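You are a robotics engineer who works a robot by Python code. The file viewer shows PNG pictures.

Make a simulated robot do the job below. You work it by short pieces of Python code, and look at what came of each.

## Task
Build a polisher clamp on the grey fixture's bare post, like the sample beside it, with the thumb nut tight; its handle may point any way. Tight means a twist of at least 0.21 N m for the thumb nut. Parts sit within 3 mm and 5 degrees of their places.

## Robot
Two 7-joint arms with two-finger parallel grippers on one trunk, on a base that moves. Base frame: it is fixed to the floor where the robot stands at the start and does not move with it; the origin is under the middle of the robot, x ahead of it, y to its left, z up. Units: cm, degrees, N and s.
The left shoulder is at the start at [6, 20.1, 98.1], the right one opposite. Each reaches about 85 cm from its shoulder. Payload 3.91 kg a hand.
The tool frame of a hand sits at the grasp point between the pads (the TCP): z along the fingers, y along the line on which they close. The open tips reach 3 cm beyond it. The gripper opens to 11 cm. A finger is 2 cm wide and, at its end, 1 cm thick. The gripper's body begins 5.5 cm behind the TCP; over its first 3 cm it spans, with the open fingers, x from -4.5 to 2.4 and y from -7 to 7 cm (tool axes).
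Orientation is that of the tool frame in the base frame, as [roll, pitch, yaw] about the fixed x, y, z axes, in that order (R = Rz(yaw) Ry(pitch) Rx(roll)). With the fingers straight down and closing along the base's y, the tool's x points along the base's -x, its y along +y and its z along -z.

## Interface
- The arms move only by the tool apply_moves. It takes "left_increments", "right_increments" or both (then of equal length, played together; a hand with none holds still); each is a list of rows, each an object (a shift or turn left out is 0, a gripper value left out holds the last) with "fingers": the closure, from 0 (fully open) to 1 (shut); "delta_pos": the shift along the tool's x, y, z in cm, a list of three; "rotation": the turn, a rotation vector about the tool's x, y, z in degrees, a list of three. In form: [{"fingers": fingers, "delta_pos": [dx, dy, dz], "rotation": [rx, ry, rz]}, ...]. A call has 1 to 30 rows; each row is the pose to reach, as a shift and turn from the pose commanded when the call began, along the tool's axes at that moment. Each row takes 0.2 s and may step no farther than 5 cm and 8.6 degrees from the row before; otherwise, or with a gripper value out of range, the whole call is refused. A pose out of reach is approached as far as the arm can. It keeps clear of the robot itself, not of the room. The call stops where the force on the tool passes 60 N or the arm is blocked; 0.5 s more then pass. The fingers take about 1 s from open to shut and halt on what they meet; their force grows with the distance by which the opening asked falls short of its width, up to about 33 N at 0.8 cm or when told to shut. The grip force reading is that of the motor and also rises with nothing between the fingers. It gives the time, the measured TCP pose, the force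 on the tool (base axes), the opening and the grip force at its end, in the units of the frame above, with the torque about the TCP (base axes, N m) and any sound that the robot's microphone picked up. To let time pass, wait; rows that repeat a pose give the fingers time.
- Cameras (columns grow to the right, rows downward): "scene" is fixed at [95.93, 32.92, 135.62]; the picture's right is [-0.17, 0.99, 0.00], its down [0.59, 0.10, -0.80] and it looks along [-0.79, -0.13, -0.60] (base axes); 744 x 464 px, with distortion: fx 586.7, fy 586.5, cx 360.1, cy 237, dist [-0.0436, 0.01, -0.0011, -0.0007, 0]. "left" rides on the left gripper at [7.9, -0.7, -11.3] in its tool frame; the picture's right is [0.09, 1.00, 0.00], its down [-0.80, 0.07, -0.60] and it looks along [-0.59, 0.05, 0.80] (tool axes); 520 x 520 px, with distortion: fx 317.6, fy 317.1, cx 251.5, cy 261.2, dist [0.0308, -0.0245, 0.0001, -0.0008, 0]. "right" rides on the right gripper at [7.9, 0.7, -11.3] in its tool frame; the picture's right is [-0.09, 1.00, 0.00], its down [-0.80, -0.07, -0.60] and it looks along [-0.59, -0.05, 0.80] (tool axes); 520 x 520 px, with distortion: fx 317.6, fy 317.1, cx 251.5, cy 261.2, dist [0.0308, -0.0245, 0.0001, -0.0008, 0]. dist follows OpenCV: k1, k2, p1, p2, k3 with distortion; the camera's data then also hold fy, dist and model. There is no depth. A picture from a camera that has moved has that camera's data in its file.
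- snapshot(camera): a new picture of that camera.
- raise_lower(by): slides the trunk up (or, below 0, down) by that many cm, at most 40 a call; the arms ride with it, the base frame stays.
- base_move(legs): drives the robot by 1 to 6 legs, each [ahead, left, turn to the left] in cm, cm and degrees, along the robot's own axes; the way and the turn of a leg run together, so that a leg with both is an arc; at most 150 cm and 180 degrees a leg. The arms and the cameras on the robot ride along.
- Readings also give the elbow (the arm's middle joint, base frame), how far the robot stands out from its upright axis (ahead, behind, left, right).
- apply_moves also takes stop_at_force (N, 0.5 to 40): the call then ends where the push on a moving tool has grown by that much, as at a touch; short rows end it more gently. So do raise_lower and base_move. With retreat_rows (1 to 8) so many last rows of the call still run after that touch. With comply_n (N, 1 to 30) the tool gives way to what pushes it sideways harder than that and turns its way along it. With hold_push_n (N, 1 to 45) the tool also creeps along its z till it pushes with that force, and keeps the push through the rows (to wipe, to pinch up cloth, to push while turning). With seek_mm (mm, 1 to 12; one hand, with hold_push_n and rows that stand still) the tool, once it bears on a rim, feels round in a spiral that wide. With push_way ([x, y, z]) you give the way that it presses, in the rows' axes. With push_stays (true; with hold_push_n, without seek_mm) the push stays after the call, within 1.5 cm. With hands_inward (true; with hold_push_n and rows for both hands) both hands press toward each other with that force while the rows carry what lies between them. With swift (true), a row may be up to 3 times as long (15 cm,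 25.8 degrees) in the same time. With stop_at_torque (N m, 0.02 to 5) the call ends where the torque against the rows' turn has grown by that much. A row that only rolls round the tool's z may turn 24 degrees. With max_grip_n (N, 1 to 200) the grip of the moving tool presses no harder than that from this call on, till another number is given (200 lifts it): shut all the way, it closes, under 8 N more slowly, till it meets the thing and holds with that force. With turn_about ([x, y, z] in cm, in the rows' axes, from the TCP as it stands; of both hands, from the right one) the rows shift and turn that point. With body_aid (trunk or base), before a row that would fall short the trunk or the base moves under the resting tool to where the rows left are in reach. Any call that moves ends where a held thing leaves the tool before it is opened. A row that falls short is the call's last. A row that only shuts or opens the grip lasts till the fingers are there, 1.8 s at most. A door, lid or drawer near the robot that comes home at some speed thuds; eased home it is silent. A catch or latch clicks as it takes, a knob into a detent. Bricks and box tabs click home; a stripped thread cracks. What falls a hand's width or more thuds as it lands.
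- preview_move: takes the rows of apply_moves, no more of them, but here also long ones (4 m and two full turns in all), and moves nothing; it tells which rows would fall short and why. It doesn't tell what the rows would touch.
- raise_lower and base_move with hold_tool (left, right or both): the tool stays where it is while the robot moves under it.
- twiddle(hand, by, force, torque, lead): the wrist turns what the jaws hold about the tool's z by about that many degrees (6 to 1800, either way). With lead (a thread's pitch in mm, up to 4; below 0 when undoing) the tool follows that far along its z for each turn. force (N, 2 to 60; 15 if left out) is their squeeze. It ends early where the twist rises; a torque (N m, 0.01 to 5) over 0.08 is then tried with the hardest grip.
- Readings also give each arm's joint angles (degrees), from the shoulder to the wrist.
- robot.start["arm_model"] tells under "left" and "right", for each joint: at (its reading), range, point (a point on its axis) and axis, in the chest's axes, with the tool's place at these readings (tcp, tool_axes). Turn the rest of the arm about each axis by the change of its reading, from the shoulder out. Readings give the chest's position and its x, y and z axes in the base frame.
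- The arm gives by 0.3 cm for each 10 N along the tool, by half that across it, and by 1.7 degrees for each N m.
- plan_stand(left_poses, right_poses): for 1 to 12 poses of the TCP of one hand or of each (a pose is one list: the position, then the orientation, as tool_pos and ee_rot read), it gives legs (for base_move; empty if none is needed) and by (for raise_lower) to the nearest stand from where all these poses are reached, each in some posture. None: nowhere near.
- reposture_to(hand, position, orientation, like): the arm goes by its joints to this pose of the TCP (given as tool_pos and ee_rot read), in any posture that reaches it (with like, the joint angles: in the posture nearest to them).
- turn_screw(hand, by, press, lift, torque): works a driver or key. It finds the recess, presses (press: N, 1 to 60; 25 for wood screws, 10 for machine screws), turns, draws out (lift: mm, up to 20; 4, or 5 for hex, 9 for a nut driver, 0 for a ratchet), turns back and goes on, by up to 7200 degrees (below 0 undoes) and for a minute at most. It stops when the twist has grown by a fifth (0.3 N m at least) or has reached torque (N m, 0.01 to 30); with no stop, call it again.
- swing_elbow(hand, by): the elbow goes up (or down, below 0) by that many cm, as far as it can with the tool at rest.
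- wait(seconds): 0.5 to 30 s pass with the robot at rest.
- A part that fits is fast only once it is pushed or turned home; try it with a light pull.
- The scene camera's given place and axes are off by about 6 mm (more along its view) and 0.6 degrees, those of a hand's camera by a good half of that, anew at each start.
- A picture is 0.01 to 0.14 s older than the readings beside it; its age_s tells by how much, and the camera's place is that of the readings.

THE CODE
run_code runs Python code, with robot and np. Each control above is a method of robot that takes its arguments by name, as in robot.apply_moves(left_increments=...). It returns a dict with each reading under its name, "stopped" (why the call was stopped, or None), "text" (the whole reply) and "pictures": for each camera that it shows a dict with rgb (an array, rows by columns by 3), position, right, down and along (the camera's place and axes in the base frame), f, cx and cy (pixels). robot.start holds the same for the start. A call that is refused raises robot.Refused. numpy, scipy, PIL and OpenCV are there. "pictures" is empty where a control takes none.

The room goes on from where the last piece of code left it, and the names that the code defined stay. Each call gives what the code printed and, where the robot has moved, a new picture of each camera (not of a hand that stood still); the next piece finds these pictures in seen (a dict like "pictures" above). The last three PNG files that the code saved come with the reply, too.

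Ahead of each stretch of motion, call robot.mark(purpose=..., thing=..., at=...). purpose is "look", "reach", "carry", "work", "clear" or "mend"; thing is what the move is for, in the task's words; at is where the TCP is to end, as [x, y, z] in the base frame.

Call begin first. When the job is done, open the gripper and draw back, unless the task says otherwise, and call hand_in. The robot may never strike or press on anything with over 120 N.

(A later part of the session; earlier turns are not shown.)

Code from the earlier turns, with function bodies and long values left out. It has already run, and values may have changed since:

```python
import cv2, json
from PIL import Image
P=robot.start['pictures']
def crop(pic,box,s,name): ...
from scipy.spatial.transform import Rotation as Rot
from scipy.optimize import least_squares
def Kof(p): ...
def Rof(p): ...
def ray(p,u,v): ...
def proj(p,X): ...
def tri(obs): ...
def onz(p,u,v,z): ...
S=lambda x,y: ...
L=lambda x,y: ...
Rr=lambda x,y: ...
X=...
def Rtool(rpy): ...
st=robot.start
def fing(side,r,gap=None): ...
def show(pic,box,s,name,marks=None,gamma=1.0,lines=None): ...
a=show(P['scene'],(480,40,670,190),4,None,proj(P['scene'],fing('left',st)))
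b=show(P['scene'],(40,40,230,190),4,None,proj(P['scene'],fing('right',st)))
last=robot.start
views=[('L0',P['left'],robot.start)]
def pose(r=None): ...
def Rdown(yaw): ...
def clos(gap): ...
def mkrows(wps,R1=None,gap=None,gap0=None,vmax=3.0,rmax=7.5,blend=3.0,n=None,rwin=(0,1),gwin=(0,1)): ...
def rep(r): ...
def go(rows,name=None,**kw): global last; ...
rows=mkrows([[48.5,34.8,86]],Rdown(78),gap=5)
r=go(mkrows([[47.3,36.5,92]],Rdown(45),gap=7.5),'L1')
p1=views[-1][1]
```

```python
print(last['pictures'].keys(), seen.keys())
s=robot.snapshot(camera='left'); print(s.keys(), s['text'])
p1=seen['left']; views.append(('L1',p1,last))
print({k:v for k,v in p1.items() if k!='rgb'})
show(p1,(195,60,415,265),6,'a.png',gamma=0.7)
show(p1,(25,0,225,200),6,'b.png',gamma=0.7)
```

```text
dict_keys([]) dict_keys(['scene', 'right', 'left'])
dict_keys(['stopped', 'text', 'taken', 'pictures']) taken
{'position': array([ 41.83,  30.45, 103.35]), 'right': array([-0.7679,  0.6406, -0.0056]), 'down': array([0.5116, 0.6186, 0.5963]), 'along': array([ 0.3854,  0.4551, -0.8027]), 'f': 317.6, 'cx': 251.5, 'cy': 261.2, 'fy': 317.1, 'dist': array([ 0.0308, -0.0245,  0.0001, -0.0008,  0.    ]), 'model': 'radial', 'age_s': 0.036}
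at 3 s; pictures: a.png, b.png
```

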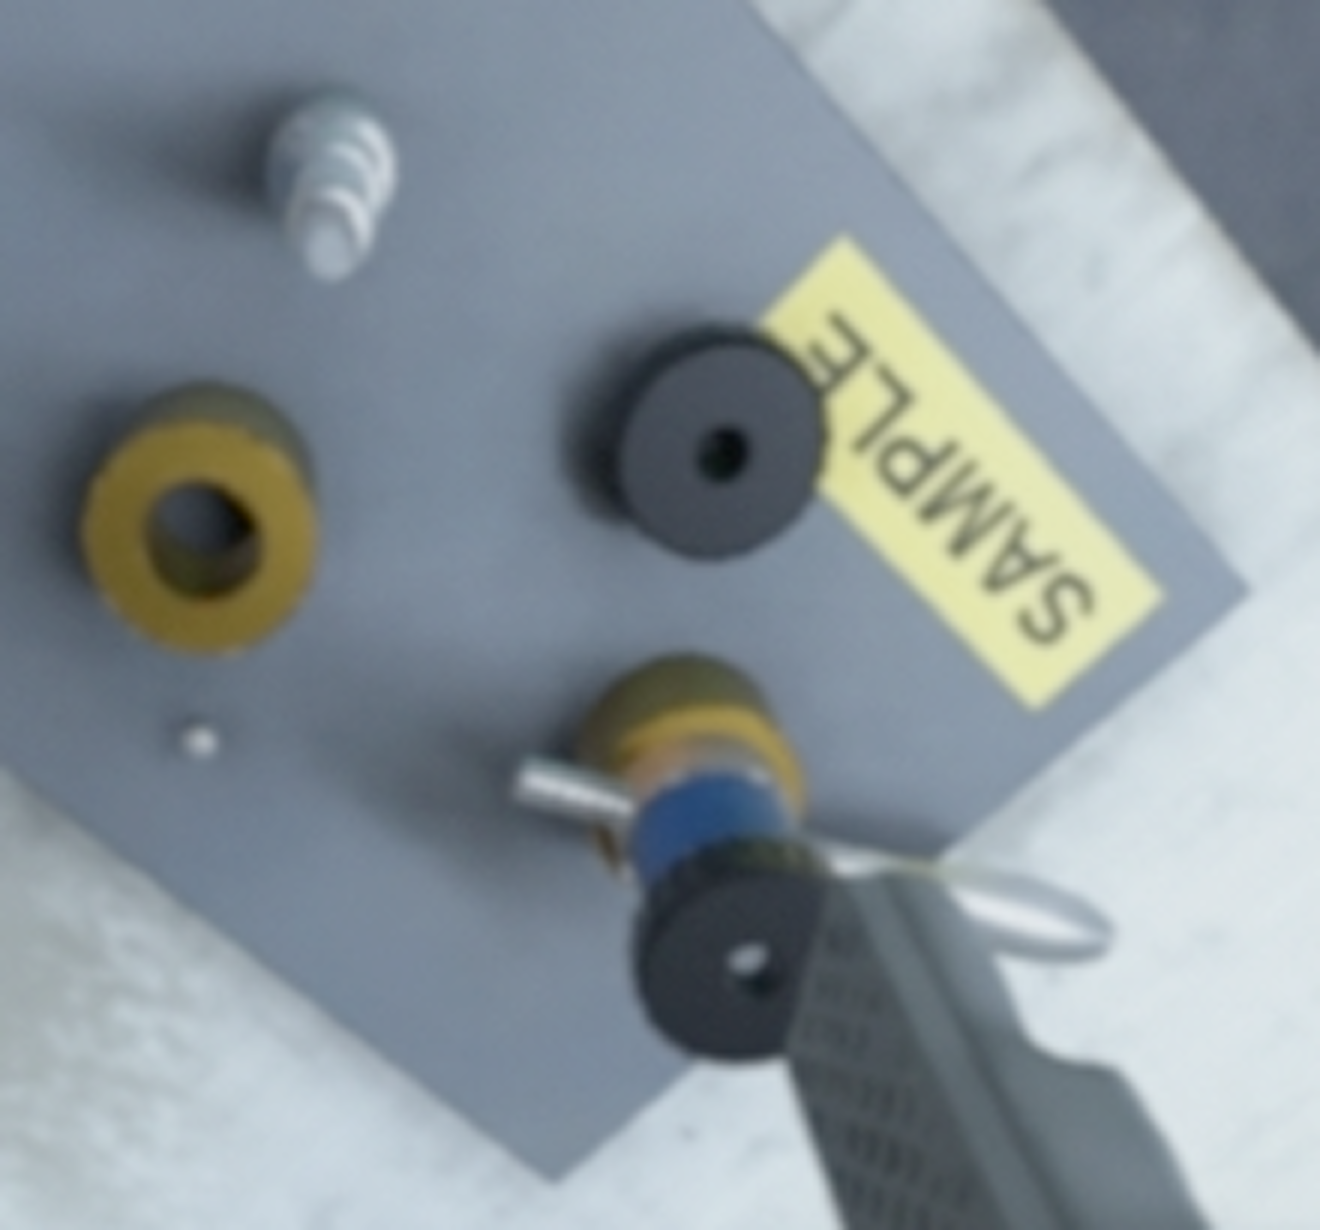

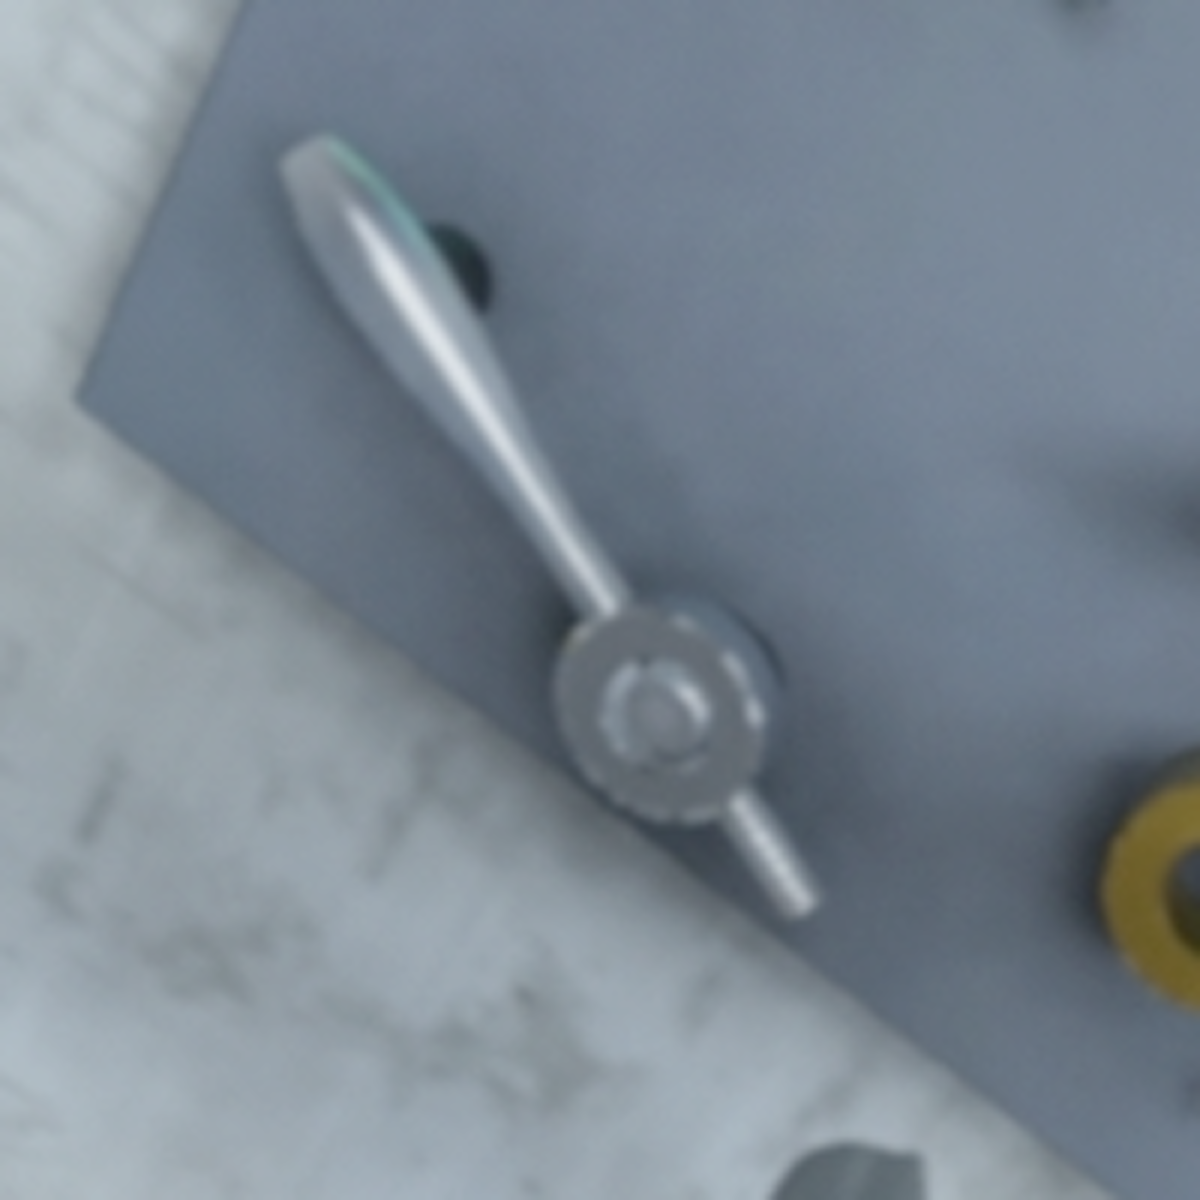

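```python
def C(o,s): return lambda x,y:(o[0]+(x+.5)/s-.5,o[1]+(y+.5)/s-.5)
V={'S':('scene',P['scene'],None),'L0':('left',P['left'],robot.start),'R0':('right',P['right'],robot.start),'L1':('left',p1,last)}
obs=[]
def add(v,c,d):
    for k,xy in d.items(): obs.append((v,k,c(*xy[:2]),xy[2] if len(xy)>2 else 0.4))
add('S',C((310,315),5),dict(c_nearR=(86,142),c_nearL=(1037,142),c_farR=(60,574),c_farL=(1155,573),blue=(190,138),hub=(372,425),gold=(634,340),nut=(783,199),snut=(957,153),post=(571,93,.7),pin1=(344,195,.7),pin2=(724,477,.7),pin3=(146,222,.7),htip=(133,367,1),hpin=(480,470,1)))
add('R0',C((390,30),6),dict(c_nearR=(104,175),c_farR=(90,846),blue=(308,257),hub=(496,702),pin1=(489,218,.7),pin3=(206,349,.7),htip=(203,655,1),hpin=(609,714,1)))
add('L0',C((195,60),6),dict(c_nearL=(392,96),c_farL=(420,753),lab_nL=(352,150),lab_fL=(359,274),lab_nR=(8,180),snut=(192,569)))
add('L0',C((25,0),6),dict(c_nearR=(163,550),blue=(284,655),pin1=(519,660,.7),nut=(1061,691),gold=(896,963),pin2=(1018,1048,.7),post=(733,822,.7),hub=(635,1100,.7),c_farR=(405,1176),htip=(362,1008,1),hpin=(766,1130,1)))
add('L1',C((195,60),6),dict(c_nearL=(1251,591),c_farL=(555,1183),lab_nR=(845,233),lab_nL=(1165,596),lab_fL=(1038,713),gold=(202,539),nut=(722,453),snut=(752,968),post=(329,252,.7),pin2=(199,741,.7)))
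add('L1',C((25,0),6),dict(c_farR=(76,402),hub=(660,716),htip=(303,148,1),hpin=(805,912,1)))
# finger tip corners: (view, side, sx, sy, gap, uv)
fobs=[('L0','left',1,-1,11.01,(140.6,188.3)),('L0','left',-1,-1,11.01,(145.2,223.8)),('L0','left',1,1,11.01,(369.1,207.9)),('L0','left',-1,1,11.01,(358.2,239.6))]
cS=C((480,40),4); cS2=C((40,40),4)
sobs=[('left',robot.start,-1,-1,cS(857-760,481)),('left',robot.start,-1,1,cS(1310-760,514)),('right',robot.start,-1,-1,cS2(203,428)),('right',robot.start,-1,1,cS2(596,461))]
def corr(p,d):
    R=Rof(p); q=dict(p)
    q['position']=np.array(p['position'])+R.T@d[:3]
    R2=Rot.from_rotvec(d[3:6],degrees=True).as_matrix()@R
    q['right'],q['down'],q['along']=R2; return q
def solve(verbose=True):
    global CAL,X,FL
    names=sorted({o[1] for o in obs})
    X0=[tri([(V[v][1],*uv) for v,k,uv,_ in obs if k==n])[0] for n in names]
    def unpack(x): return {'scene':x[0:6],'left':x[6:12],'right':x[12:18]},x[18:21],dict(zip(names,x[21:].reshape(-1,3)))
    def res(x):
        cal,f,Xs=unpack(x); r=[]
        cams={v:corr(V[v][1],cal[V[v][0]]) for v in V}
        for v,k,uv,sg in obs: r+=list((proj(cams[v],Xs[k])[0]-uv)/sg)
        for v,side,sx,sy,g,uv in fobs:
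            rr=V[v][2]; Q=np.array(rr[side+'_tool_pos'])+Rtool(rr[side+'_ee_rot'])@np.array([sx*f[1],sy*g/2,f[0]])
            r+=list((proj(cams[v],Q)[0]-uv)/0.7)
        for side,rr,sx,sy,uv in sobs:
            Q=np.array(rr[side+'_tool_pos'])+Rtool(rr[side+'_ee_rot'])@np.array([sx*f[1],sy*rr[side+'_finger_gap']/2,f[0]])
            r+=list((proj(cams['S'],Q)[0]-uv)/1.0)
        for k in names:
            if k.startswith(('c_','lab_')): r.append((Xs[k][2]-f[2])/0.03)
        r+=list(cal['scene']/[.5,.5,.8,.5,.5,.5])+list(cal['left']/[.3,.3,.4,.3,.3,.3])+list(cal['right']/[.3,.3,.4,.3,.3,.3])
        r+=[(f[0]-3)/.25,(f[1]-1)/.08]
        return np.array(r)
    so=least_squares(res,np.r_[np.zeros(18),3,1,76,np.ravel(X0)],loss='soft_l1')
    CAL,FL,X=unpack(so.x)
    cov=np.linalg.inv(so.jac.T@so.jac); sd=np.sqrt(np.diag(cov))
    if verbose:
        print('rms',np.sqrt(np.mean(so.fun**2)))
        for k in CAL: print(k,np.round(CAL[k],2))
        print('left sd',np.round(sd[6:12],2)); print('finger,plate',np.round(FL,2),np.round(sd[18:21],2))
        for i,k in enumerate(names): print(k,np.round(X[k],2),np.round(sd[21+3*i:24+3*i],2))
        rr=so.fun
        for i,(v,k,uv,sg) in enumerate(obs):
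            if np.hypot(*rr[2*i:2*i+2])>2: print('  big',v,k,np.round(rr[2*i:2*i+2]*sg,1))
        print(np.round(rr[2*len(obs):2*len(obs)+2*len(fobs)+2*len(sobs)],1))
solve()
```

```text
rms 0.7951115112116509
scene [ 0.92  0.48  0.06 -0.42 -0.1  -0.28]
left [-0.22  0.55  0.28 -0.55 -0.16  0.07]
right [ 0.29  0.29  0.36  0.44 -0.02 -0.12]
left sd [0.06 0.13 0.19 0.11 0.11 0.14]
finger,plate [ 2.97  0.95 76.4 ] [0.22 0.02 0.24]
blue [43.62 23.41 78.46] [0.07 0.06 0.25]
c_farL [51.84 47.83 76.4 ] [0.05 0.07 0.24]
c_farR [55.86 22.54 76.4 ] [0.06 0.05 0.24]
c_nearL [38.24 45.71 76.39] [0.06 0.07 0.24]
c_nearR [42.26 20.27 76.37] [0.07 0.08 0.25]
gold [48.61 35.31 78.61] [0.04 0.04 0.24]
hpin [52.91 32.04 78.49] [0.07 0.06 0.26]
htip [50.98 23.36 78.1 ] [0.08 0.07 0.27]
hub [52.31 29.38 78.83] [0.05 0.04 0.24]
lab_fL [41.42 45.39 76.41] [0.06 0.08 0.24]
lab_nL [39.21 44.99 76.4 ] [0.06 0.07 0.24]
lab_nR [40.32 38.08 76.41] [0.06 0.06 0.24]
nut [42.9  38.86 78.01] [0.05 0.05 0.25]
pin1 [43.54 27.52 76.93] [0.08 0.07 0.26]
pin2 [51.   37.73 76.9 ] [0.06 0.06 0.26]
pin3 [45.34 22.55 76.98] [0.09 0.09 0.28]
post [44.74 33.29 82.87] [0.05 0.05 0.25]
snut [45.74 42.41 83.29] [0.05 0.05 0.24]
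  big L0 lab_nR [ 0.6 -0.7]
  big L0 c_nearR [-1.1 -0.1]
[ 1.8  0.3  1.1 -0.1 -1.4  0.  -1.8  1.3 -0.2 -0.3 -1.   0.7 -1.7 -1.1
 -3.7 -1.9]
at 3 s; pictures: none, as the robot has not moved
```

```python
def snap(n=4,cam='left'):
    ps=[robot.snapshot(camera=cam)['pictures'][cam] for _ in range(n)]
    p=dict(ps[-1]); p['rgb']=np.round(np.mean([q['rgb'].astype(float) for q in ps],0)).astype(np.uint8); return p
r=go(mkrows([[48.6,35.3,85.5]],Rdown(78),gap=5))
p2=snap(); V['L2']=('left',p2,last)
show(p2,(180,60,400,280),6,'a.png',gamma=0.7)
show(p2,(40,0,260,200),6,'b.png',gamma=0.7)
show(p2,(300,0,520,280),5,'c.png',gamma=0.7)
q=corr(p2,CAL['left'])
for k in X: print(k,np.round(proj(q,X[k])[0],1))
```

```text
t 5.1 stop None pos [48.65, 35.28, 85.31] rot [179.6, -0.2, -102.1] F [-0.1, -0.1, -0.3] T [0.0, -0.01, -0.05] gap 4.97 gf 0.1 q [4.8, 31.8, -14.4, 90.4, -14.6, 54.0, 69.3]
blue [ 345.5 -127.3]
c_farL [233.6 311.7]
c_farR [ 54.2 -87.2]
c_nearL [393.2 277.7]
c_nearR [ 361.9 -197.1]
gold [253.2 184.1]
hpin [167.9 136.1]
htip [157.4 -96.3]
hub [163.   79.6]
lab_fL [354.2 278.7]
lab_nL [382.2 272.1]
lab_nR [377.5 194.9]
nut [344.5 220.4]
pin1 [337.3   5.3]
pin2 [222.6 211.8]
pin3 [ 294.3 -136.5]
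post [335.9 167.6]
snut [315.8 319.9]
at 5 s; pictures: scene, left, a.png, b.png, c.png
```

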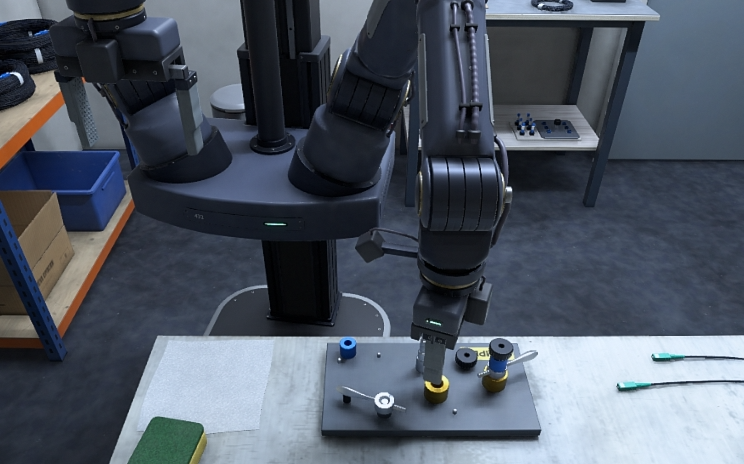

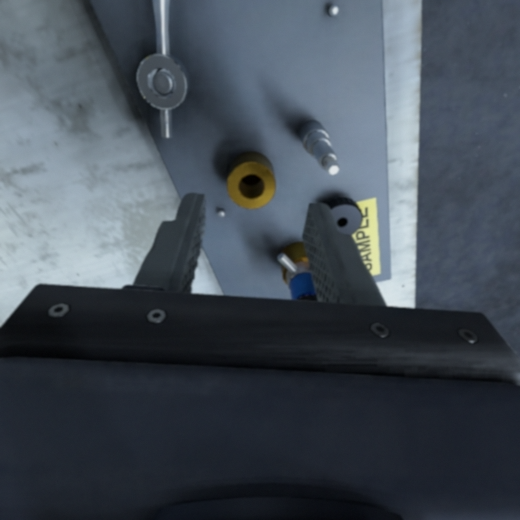

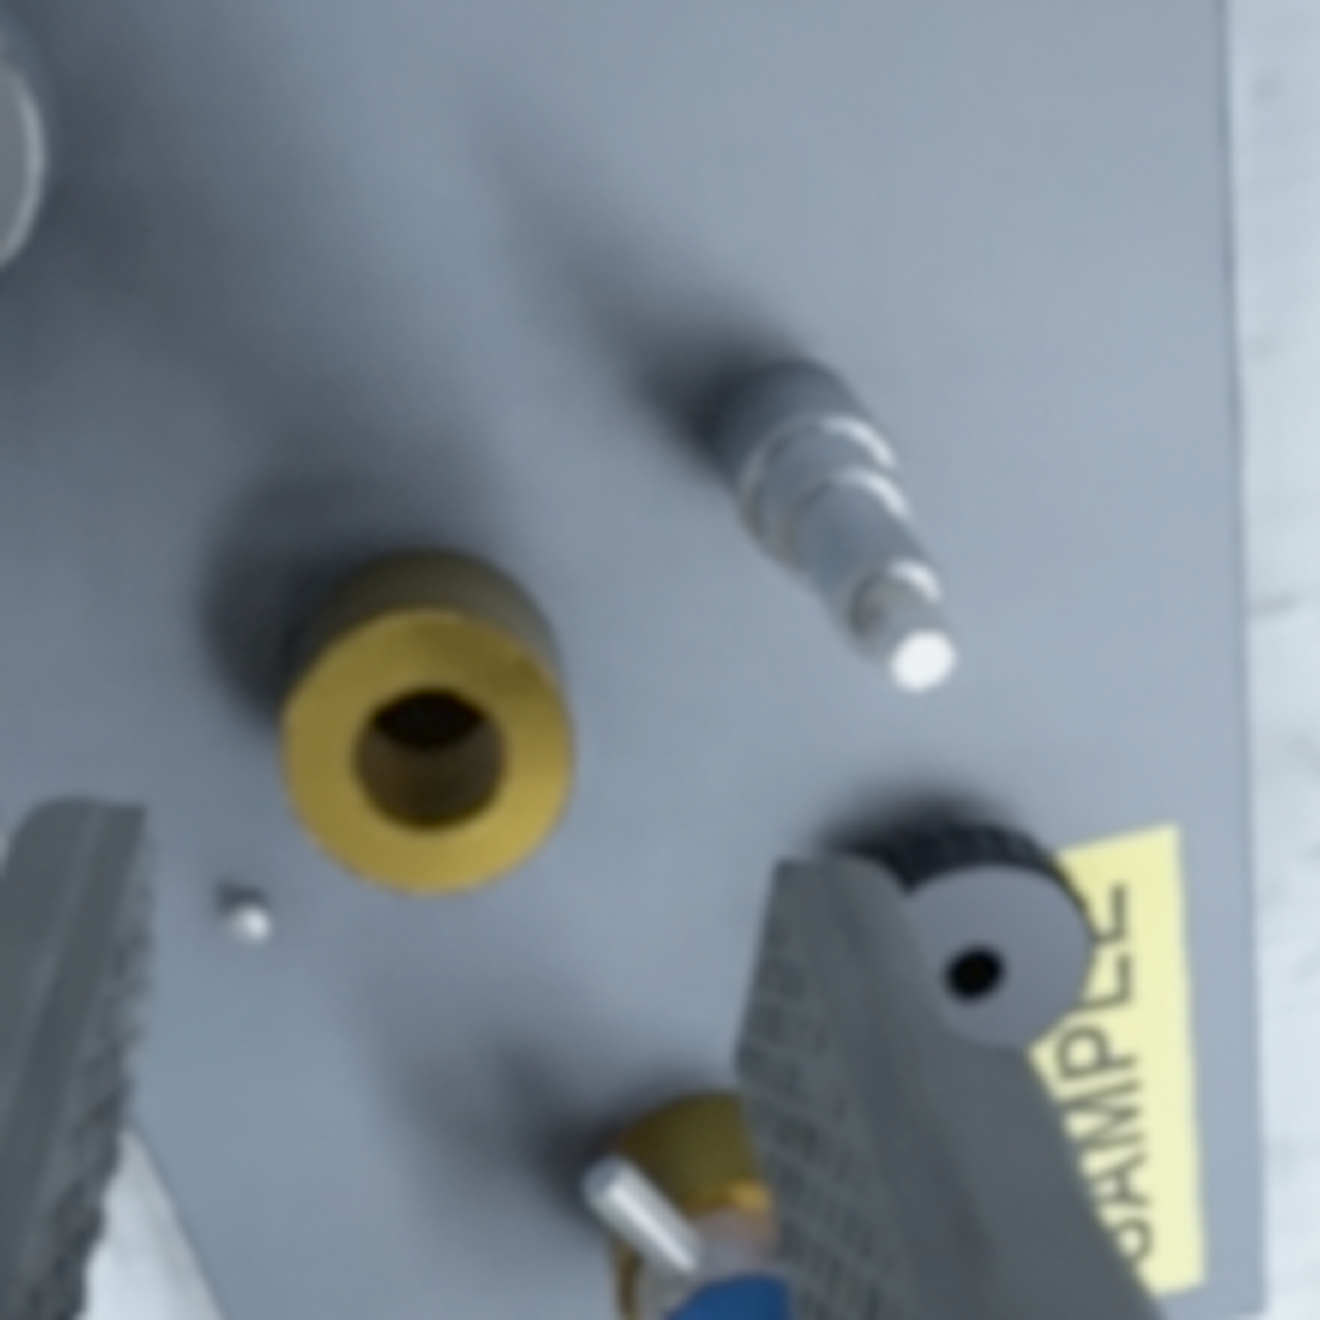

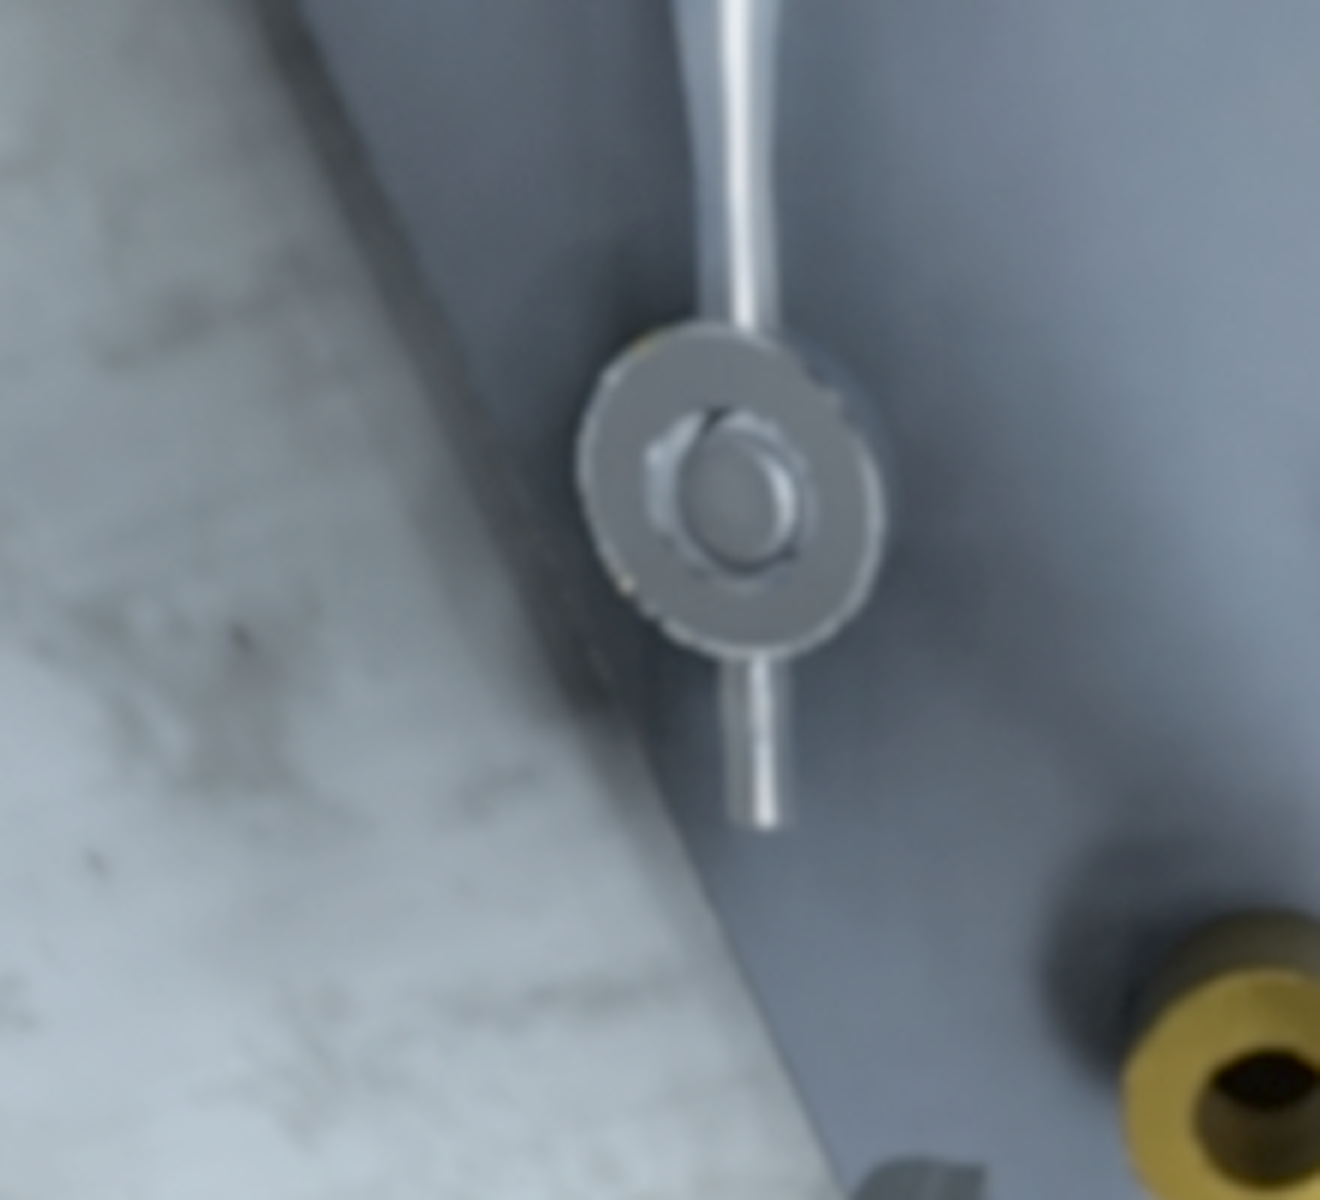

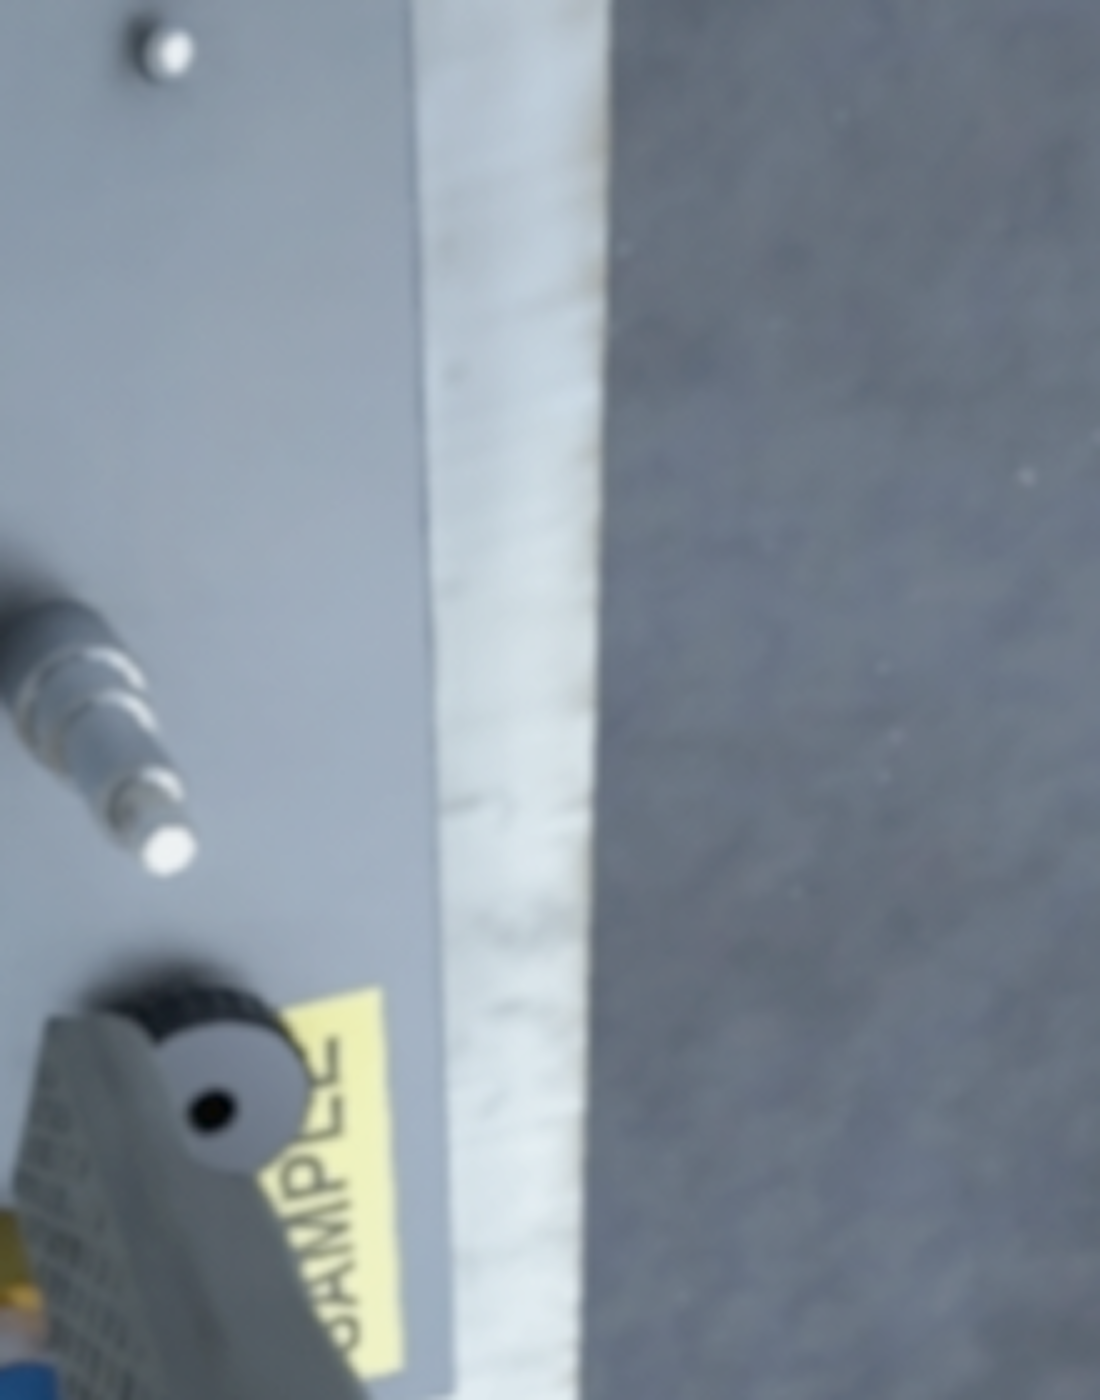

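```python
ca=C((180,60),6)
add('L2',ca,dict(gold=(430,759),post=(922,660),nut=(975,972),pin2=(250,921,.7),lab_nR=(1176,824),lab_nL=(1203,1282),c_nearL=(1266,1311)))
add('L2',C((40,0),6),dict(hub=(731,491),hpin=(760,828,1)))
add('L2',C((300,0),5),dict(pin1=(170,52,.8)))
fobs+=[('L2','left',1,-1,4.97,ca(144,806)),('L2','left',1,1,4.97,ca(778,859)),('L2','left',-1,1,4.97,ca(736,1060))]
def solve(verbose=True,sp=.04,sr=.08):
    global CAL,X,FL,CAM
    names=sorted({o[1] for o in obs}); vn=[v for v in V if v!='S']; nv=len(vn)
    X0=[X[n] if n in X else tri([(V[v][1],*uv) for v,k,uv,_ in obs if k==n])[0] for n in names]
    o=22+6*nv
    def unpack(x): return {'scene':x[0:6],'left':x[6:12],'right':x[12:18]},x[18:22],dict(zip(vn,x[22:o].reshape(-1,6))),dict(zip(names,x[o:].reshape(-1,3)))
    def mk(cal,pv):
        c0={v:corr(V[v][1],cal[V[v][0]]) for v in V}
        return c0,{v:(corr(c0[v],pv[v]) if v in pv else c0[v]) for v in V}
    def res(x):
        cal,f,pv,Xs=unpack(x); r=[]
        c0,cams=mk(cal,pv)
        for v,k,uv,sg in obs: r+=list((proj(cams[v],Xs[k])[0]-uv)/sg)
        for v,side,sx,sy,g,uv in fobs:
            rr=V[v][2]; Q=np.array(rr[side+'_tool_pos'])+Rtool(rr[side+'_ee_rot'])@np.array([sx*f[1],sy*(g/2+f[3]),f[0]])
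            r+=list((proj(c0[v],Q)[0]-uv)/0.7)
        for side,rr,sx,sy,uv in sobs:
            Q=np.array(rr[side+'_tool_pos'])+Rtool(rr[side+'_ee_rot'])@np.array([sx*f[1],sy*(rr[side+'_finger_gap']/2+f[3]),f[0]])
            r+=list((proj(cams['S'],Q)[0]-uv)/1.5)
        for k in names:
            if k.startswith(('c_','lab_')): r.append((Xs[k][2]-f[2])/0.03)
        r+=list(cal['scene']/[.5,.5,.8,.5,.5,.5])+list(cal['left']/[.3,.3,.4,.3,.3,.3])+list(cal['right']/[.3,.3,.4,.3,.3,.3])
        r+=[(f[0]-3)/.2,(f[1]-1)/.08,f[3]/.05]
        for v in vn: r+=list(pv[v]/[sp,sp,sp,sr,sr,sr])
        return np.array(r)
    so=least_squares(res,np.r_[CAL['scene'],CAL['left'],CAL['right'],3,1,76.4,0,np.zeros(6*nv),np.ravel(X0)],loss='soft_l1',max_nfev=25)
    CAL,FL,pv,X=unpack(so.x); CAM=mk(CAL,pv)[1]
    cov=np.linalg.inv(so.jac.T@so.jac); sd=np.sqrt(np.diag(cov))
    if verbose:
        print('rms',np.sqrt(np.mean(so.fun**2)))
        for k in CAL: print(k,np.round(CAL[k],2))
        print('left sd',np.round(sd[6:12],2)); print('finger,plate',np.round(FL,2),np.round(sd[18:22],2))
        for v in vn: print(v,np.round(pv[v],2))
        for i,k in enumerate(names): print(k,np.round(X[k],2),np.round(sd[o+3*i:o+3+3*i],2))
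        rr=so.fun
        for i,(v,k,uv,sg) in enumerate(obs):
            if np.hypot(*rr[2*i:2*i+2])>2: print('  big',v,k,np.round(rr[2*i:2*i+2]*sg,1))
        print(np.round(rr[2*len(obs):2*len(obs)+2*len(fobs)+2*len(sobs)],1))
solve()
def circ(c,r,n=60,R=np.eye(3)):
    t=np.linspace(0,2*np.pi,n); return np.array(c)+np.stack([r*np.cos(t),r*np.sin(t),0*t],1)@R.T
q=CAM['L2']; z0=FL[2]; px,py,pz=X['post']; gx,gy,gz=X['gold']
ls=[circ(X['gold'],1.5),circ(X['gold'],.75),circ([gx,gy,z0],1.5),circ([px,py,z0],.7),circ([px,py,z0+2.1],.7),circ([px,py,z0+3.4],.55),circ([px,py,z0+5.3],.42),circ([px,py,pz],.28),circ(X['nut'],1.35),circ(X['nut'],.33)]
show(p2,(210,100,380,250),8,'a.png',gamma=.7,lines=[proj(q,l) for l in ls])
show(P['scene'],(405,325,545,410),10,'b.png',gamma=.7,lines=[proj(CAM['S'],l) for l in ls])
```

```text
rms 0.8036143718024374
scene [ 0.69  0.55 -0.15 -0.47 -0.21 -0.31]
left [-0.24  0.38  0.03 -0.14 -0.14  0.14]
right [ 0.2   0.34  0.34  0.41  0.08 -0.21]
left sd [0.05 0.12 0.16 0.17 0.15 0.18]
finger,plate [ 3.03  0.94 76.42  0.14] [0.18 0.04 0.21 0.03]
L0 [ 0.01  0.01 -0.01 -0.01 -0.01 -0.03]
R0 [ 0.    0.    0.    0.02  0.01 -0.01]
L1 [-0.03  0.02  0.01  0.04  0.07  0.01]
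L2 [ 0.03 -0.05 -0.01 -0.08 -0.08  0.03]
blue [43.68 23.31 78.47] [0.09 0.07 0.22]
c_farL [51.95 47.82 76.42] [0.08 0.07 0.21]
c_farR [55.96 22.4  76.43] [0.08 0.08 0.21]
c_nearL [38.28 45.68 76.4 ] [0.08 0.08 0.22]
c_nearR [42.32 20.17 76.39] [0.09 0.09 0.22]
gold [48.69 35.24 78.61] [0.06 0.06 0.21]
hpin [53.01 31.93 78.48] [0.08 0.07 0.23]
htip [51.06 23.22 78.12] [0.09 0.08 0.24]
hub [52.4  29.25 78.83] [0.06 0.06 0.21]
lab_fL [41.46 45.36 76.43] [0.08 0.08 0.22]
lab_nL [39.24 44.96 76.43] [0.07 0.08 0.21]
lab_nR [40.35 38.02 76.43] [0.07 0.07 0.21]
nut [42.95 38.8  77.97] [0.06 0.06 0.22]
pin1 [43.64 27.45 76.92] [0.08 0.07 0.24]
pin2 [51.09 37.67 76.91] [0.07 0.07 0.23]
pin3 [45.41 22.45 76.98] [0.1  0.1  0.25]
post [44.76 33.17 82.82] [0.06 0.06 0.21]
snut [45.78 42.38 83.27] [0.06 0.06 0.21]
  big L0 lab_nR [ 0.4 -0.8]
  big L0 c_nearR [-1. -0.]
[ 1.1  2.8  0.4  0.4  0.3  2.9  0.2  2.2 -1.6 -2.3 -0.7 -2.5 -0.6 -4.4
 -0.8  0.1  0.3  0.9 -0.7 -0.3 -0.4 -0.7]
at 5 s; pictures: a.png, b.png
```

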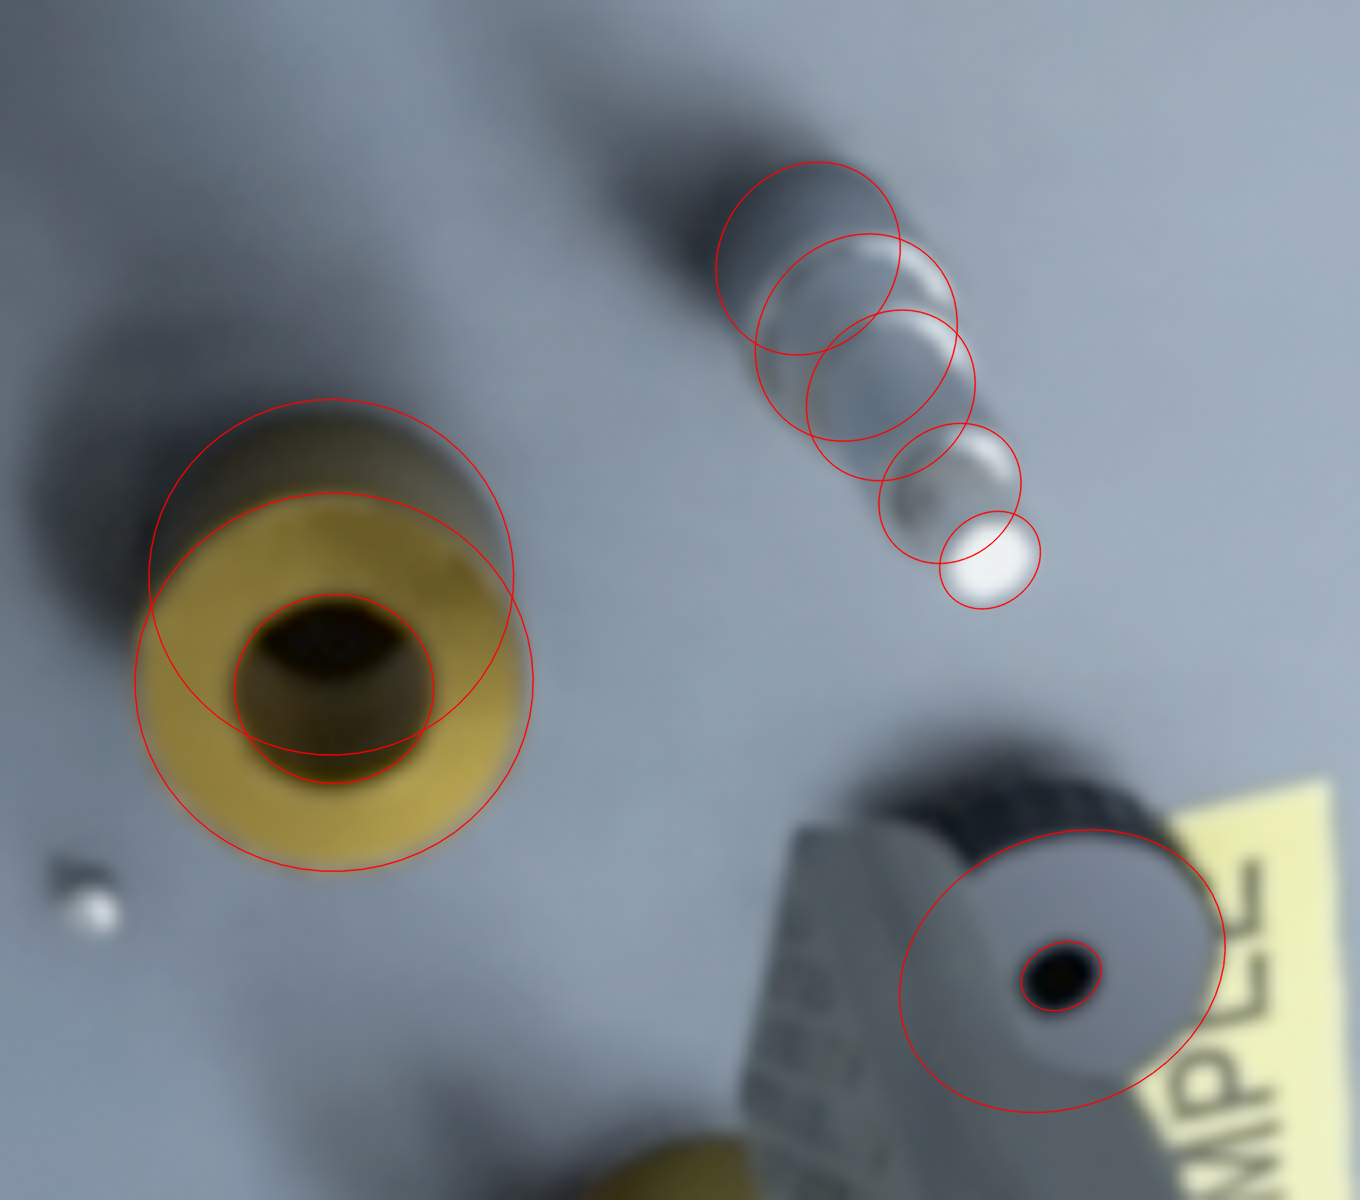

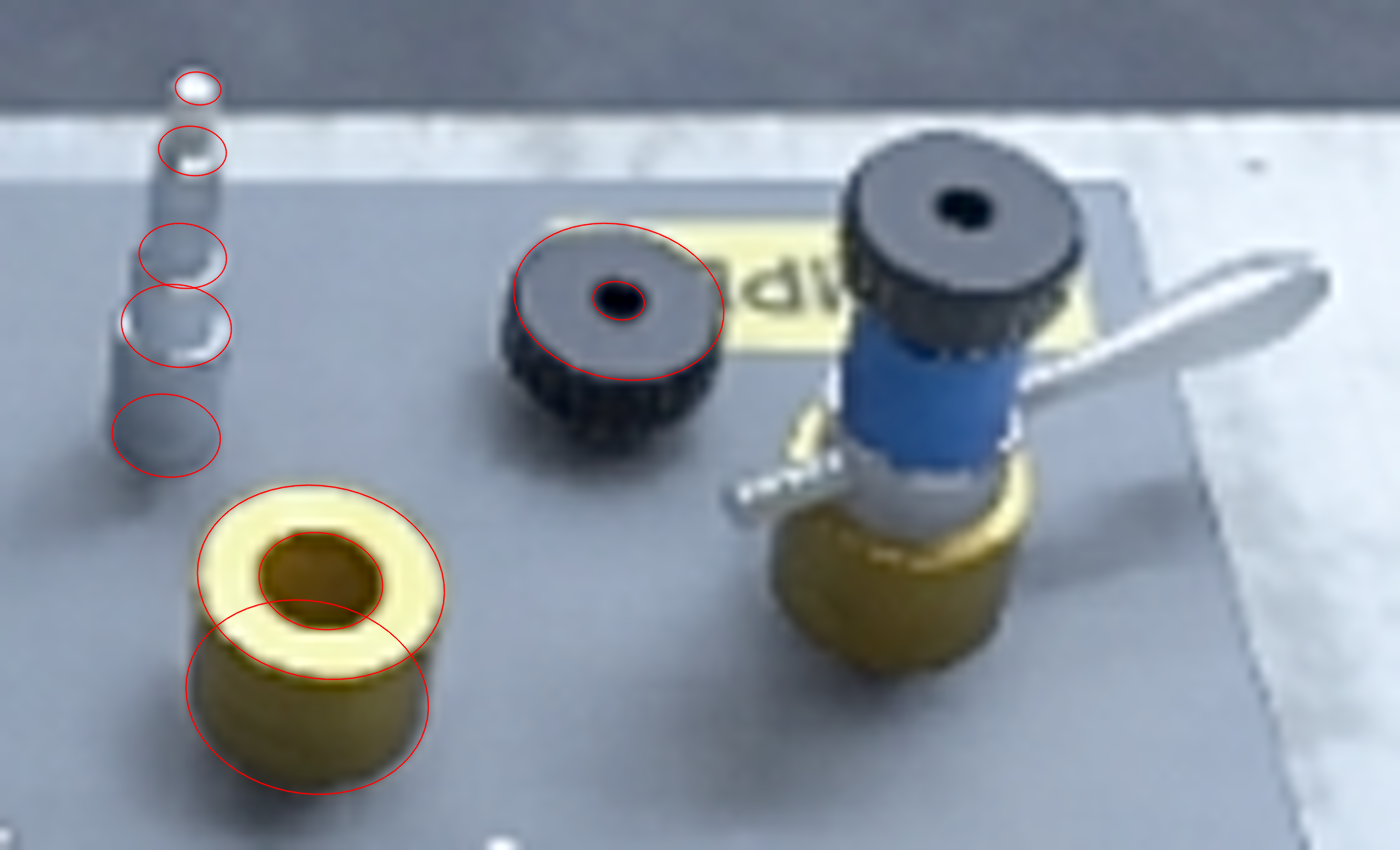

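```python
def camtool(p,r):
    t,R=pose(r); return R.T@(np.array(p['position'])-t), Rof(p)@R
ref=camtool(V['L0'][1],V['L0'][2])
for v in V:
    if v[0]=='L':
        a,b=camtool(V[v][1],V[v][2]); print(v,np.round(a,3),np.round(Rot.from_matrix(b@ref[1].T).as_rotvec(degrees=True),2))
for i in range(3):
    s=robot.snapshot(camera='left')['pictures']['left']; print(s['position'],s['right'],s['along'])
print(seen['left']['position'],seen['left']['right'],seen['left']['along'])
print(np.round(ref[1],3))
```

```text
L0 [  8.128  -0.764 -11.225] [0. 0. 0.]
L1 [  8.089  -0.61  -11.249] [-0.17  0.16 -0.15]
L2 [  7.973  -0.65  -11.277] [ 0.04  0.11 -0.3 ]
[47.7  27.37 96.61] [-0.9921  0.1256  0.0095] [ 0.0669  0.5893 -0.8052]
[47.7  27.37 96.61] [-0.9921  0.1256  0.0095] [ 0.0669  0.5893 -0.8052]
[47.7  27.37 96.61] [-0.9921  0.1256  0.0095] [ 0.0669  0.5893 -0.8052]
[47.7  27.37 96.61] [-0.9921  0.1256  0.0095] [ 0.0669  0.5893 -0.8052]
[[ 0.09   0.996 -0.001]
 [-0.801  0.072 -0.595]
 [-0.592  0.054  0.804]]
at 5 s; pictures: none, as the robot has not moved
```

```python
Mp=np.array([7.9,-0.7,-11.3])
MR=Rot.from_matrix([camtool(V[v][1],V[v][2])[1] for v in('L0','L1','L2')]).mean().as_matrix()
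print(np.round(MR,4))
def toolfromcam(p):
    R=Rof(p).T@MR; return np.array(p['position'])-R@Mp,R
def fake(p,r):
    t,R=toolfromcam(p); d=dict(r); d['left_tool_pos']=t; d['left_ee_rot']=Rot.from_matrix(R).as_euler('xyz',degrees=True); return d
raw={}
for v in('L0','L1','L2'):
    raw[v]=V[v][2]; V[v]=('left',V[v][1],fake(V[v][1],V[v][2])); print(v,np.round(V[v][2]['left_tool_pos'],2),np.round(V[v][2]['left_ee_rot'],2))
solve()
t,R=toolfromcam(CAM['L2']) 
q=CAM['L2']; q0=corr(p2,CAL['left']); t,R=toolfromcam(p2)
gl=Rof(q0).T@Rof(q)@(X['gold']-q['position'])+q0['position']
print('gold in tool',np.round(R.T@(gl-t),2))
```

```text
[[ 0.0874  0.9962 -0.001 ]
 [-0.8013  0.0697 -0.5943]
 [-0.5919  0.0528  0.8043]]
L0 [ 41.17  45.08 109.19] [-1.7989e+02 -6.0000e-02 -1.7992e+02]
L1 [46.98 36.52 92.07] [-179.63    0.18 -134.85]
L2 [48.59 35.23 85.3 ] [ 1.7952e+02 -1.3000e-01 -1.0223e+02]
rms 0.5822641117144025
scene [ 0.65  0.5  -0.17 -0.42 -0.19 -0.39]
left [-0.19  0.21  0.04 -0.08 -0.01  0.14]
right [ 0.11  0.29  0.34  0.37  0.15 -0.19]
left sd [0.04 0.11 0.16 0.16 0.14 0.13]
finger,plate [ 3.01  0.97 76.27  0.11] [0.17 0.02 0.2  0.03]
L0 [ 0.01  0.01 -0.01  0.01 -0.02 -0.03]
R0 [ 0.    0.    0.    0.02  0.01 -0.01]
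L1 [-0.03  0.02  0.01  0.05  0.07  0.  ]
L2 [ 0.05 -0.03 -0.   -0.07 -0.11  0.03]
blue [43.61 23.22 78.33] [0.09 0.07 0.22]
c_farL [51.93 47.77 76.27] [0.08 0.07 0.21]
c_farR [55.92 22.29 76.28] [0.08 0.07 0.21]
c_nearL [38.23 45.63 76.25] [0.08 0.07 0.21]
c_nearR [42.25 20.07 76.24] [0.08 0.08 0.21]
gold [48.64 35.17 78.46] [0.06 0.05 0.2 ]
hpin [52.97 31.85 78.33] [0.08 0.06 0.23]
htip [51.   23.12 77.98] [0.09 0.08 0.23]
hub [52.35 29.16 78.68] [0.07 0.05 0.2 ]
lab_fL [41.41 45.31 76.28] [0.08 0.08 0.21]
lab_nL [39.19 44.92 76.28] [0.08 0.07 0.21]
lab_nR [40.29 37.96 76.28] [0.07 0.06 0.21]
nut [42.89 38.74 77.81] [0.07 0.06 0.21]
pin1 [43.57 27.36 76.76] [0.08 0.06 0.23]
pin2 [51.05 37.6  76.76] [0.08 0.07 0.22]
pin3 [45.35 22.35 76.84] [0.1  0.09 0.24]
post [44.7  33.1  82.66] [0.06 0.05 0.2 ]
snut [45.73 42.33 83.12] [0.06 0.06 0.2 ]
  big L0 lab_nR [ 0.4 -0.8]
  big L0 c_nearR [-1.1 -0. ]
[-0.1  0.4 -0.2 -0.2 -0.  -0.5 -0.5  0.8  0.5  0.1  0.  -0.  -0.3 -0.5
 -0.3 -0.1  0.4  0.5 -0.3 -0.1 -0.4 -0.7]
gold in tool [-0.02 -0.2   6.81]
at 5 s; pictures: none, as the robot has not moved
```

```python
def pose(r=None):
    if r is not None: return np.array(r['left_tool_pos'],float),Rtool(r['left_ee_rot'])
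    return toolfromcam(robot.snapshot(camera='left')['pictures']['left'])
def rep(r):
    t,R=pose(); 
    print('t',r['t'],'stop',r['stopped'],'pos',r['left_tool_pos'],r['left_ee_rot'],'| cam-based',np.round(t,2),np.round(Rot.from_matrix(R).as_euler('xyz',degrees=True),2),'F',r['left_force'],'T',r['left_torque'],'gap',r['left_finger_gap'],'gf',r['left_gripper_force'],'q',r['left_joint angles'])
    for k in r:
        if 'sound' in k or 'heard' in k: print(k,r[k])
print(gl)
robot.mark(purpose='reach',thing='brass bush',at=[48.68,35.17,79.8])
r=go(mkrows([[(gl[0]+X['gold'][0])/2,(gl[1]+X['gold'][1])/2,79.8]],Rdown(78),vmax=1.8),stop_at_force=None) if False else go(mkrows([[(gl[0]+X['gold'][0])/2,(gl[1]+X['gold'][1])/2,79.8]],Rdown(78),vmax=1.8))
p3=snap(); r3=last
q=corr(p3,CAL['left']); t,R=toolfromcam(p3)
ls=[circ(X['gold'],1.47),circ(X['gold'],.75),circ(X['post'],.28)]
show(p3,(180,140,400,300),6,'a.png',gamma=.7,lines=[proj(q,l) for l in ls])
```

```text
[48.73276648 35.21042337 78.48322762]
t 6.5 stop None pos [48.55, 35.3, 80.04] [179.8, -0.1, -101.8] | cam-based [48.72 35.2  79.83] [ 1.7989e+02 -1.0000e-02 -1.0173e+02] F [-0.8, 0.7, -0.5] T [0.01, 0.01, 0.0] gap 4.97 gf 0.1 q [6.9, 37.5, -14.8, 92.2, -14.2, 45.7, 69.4]
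at 7 s; pictures: scene, left, a.png
```

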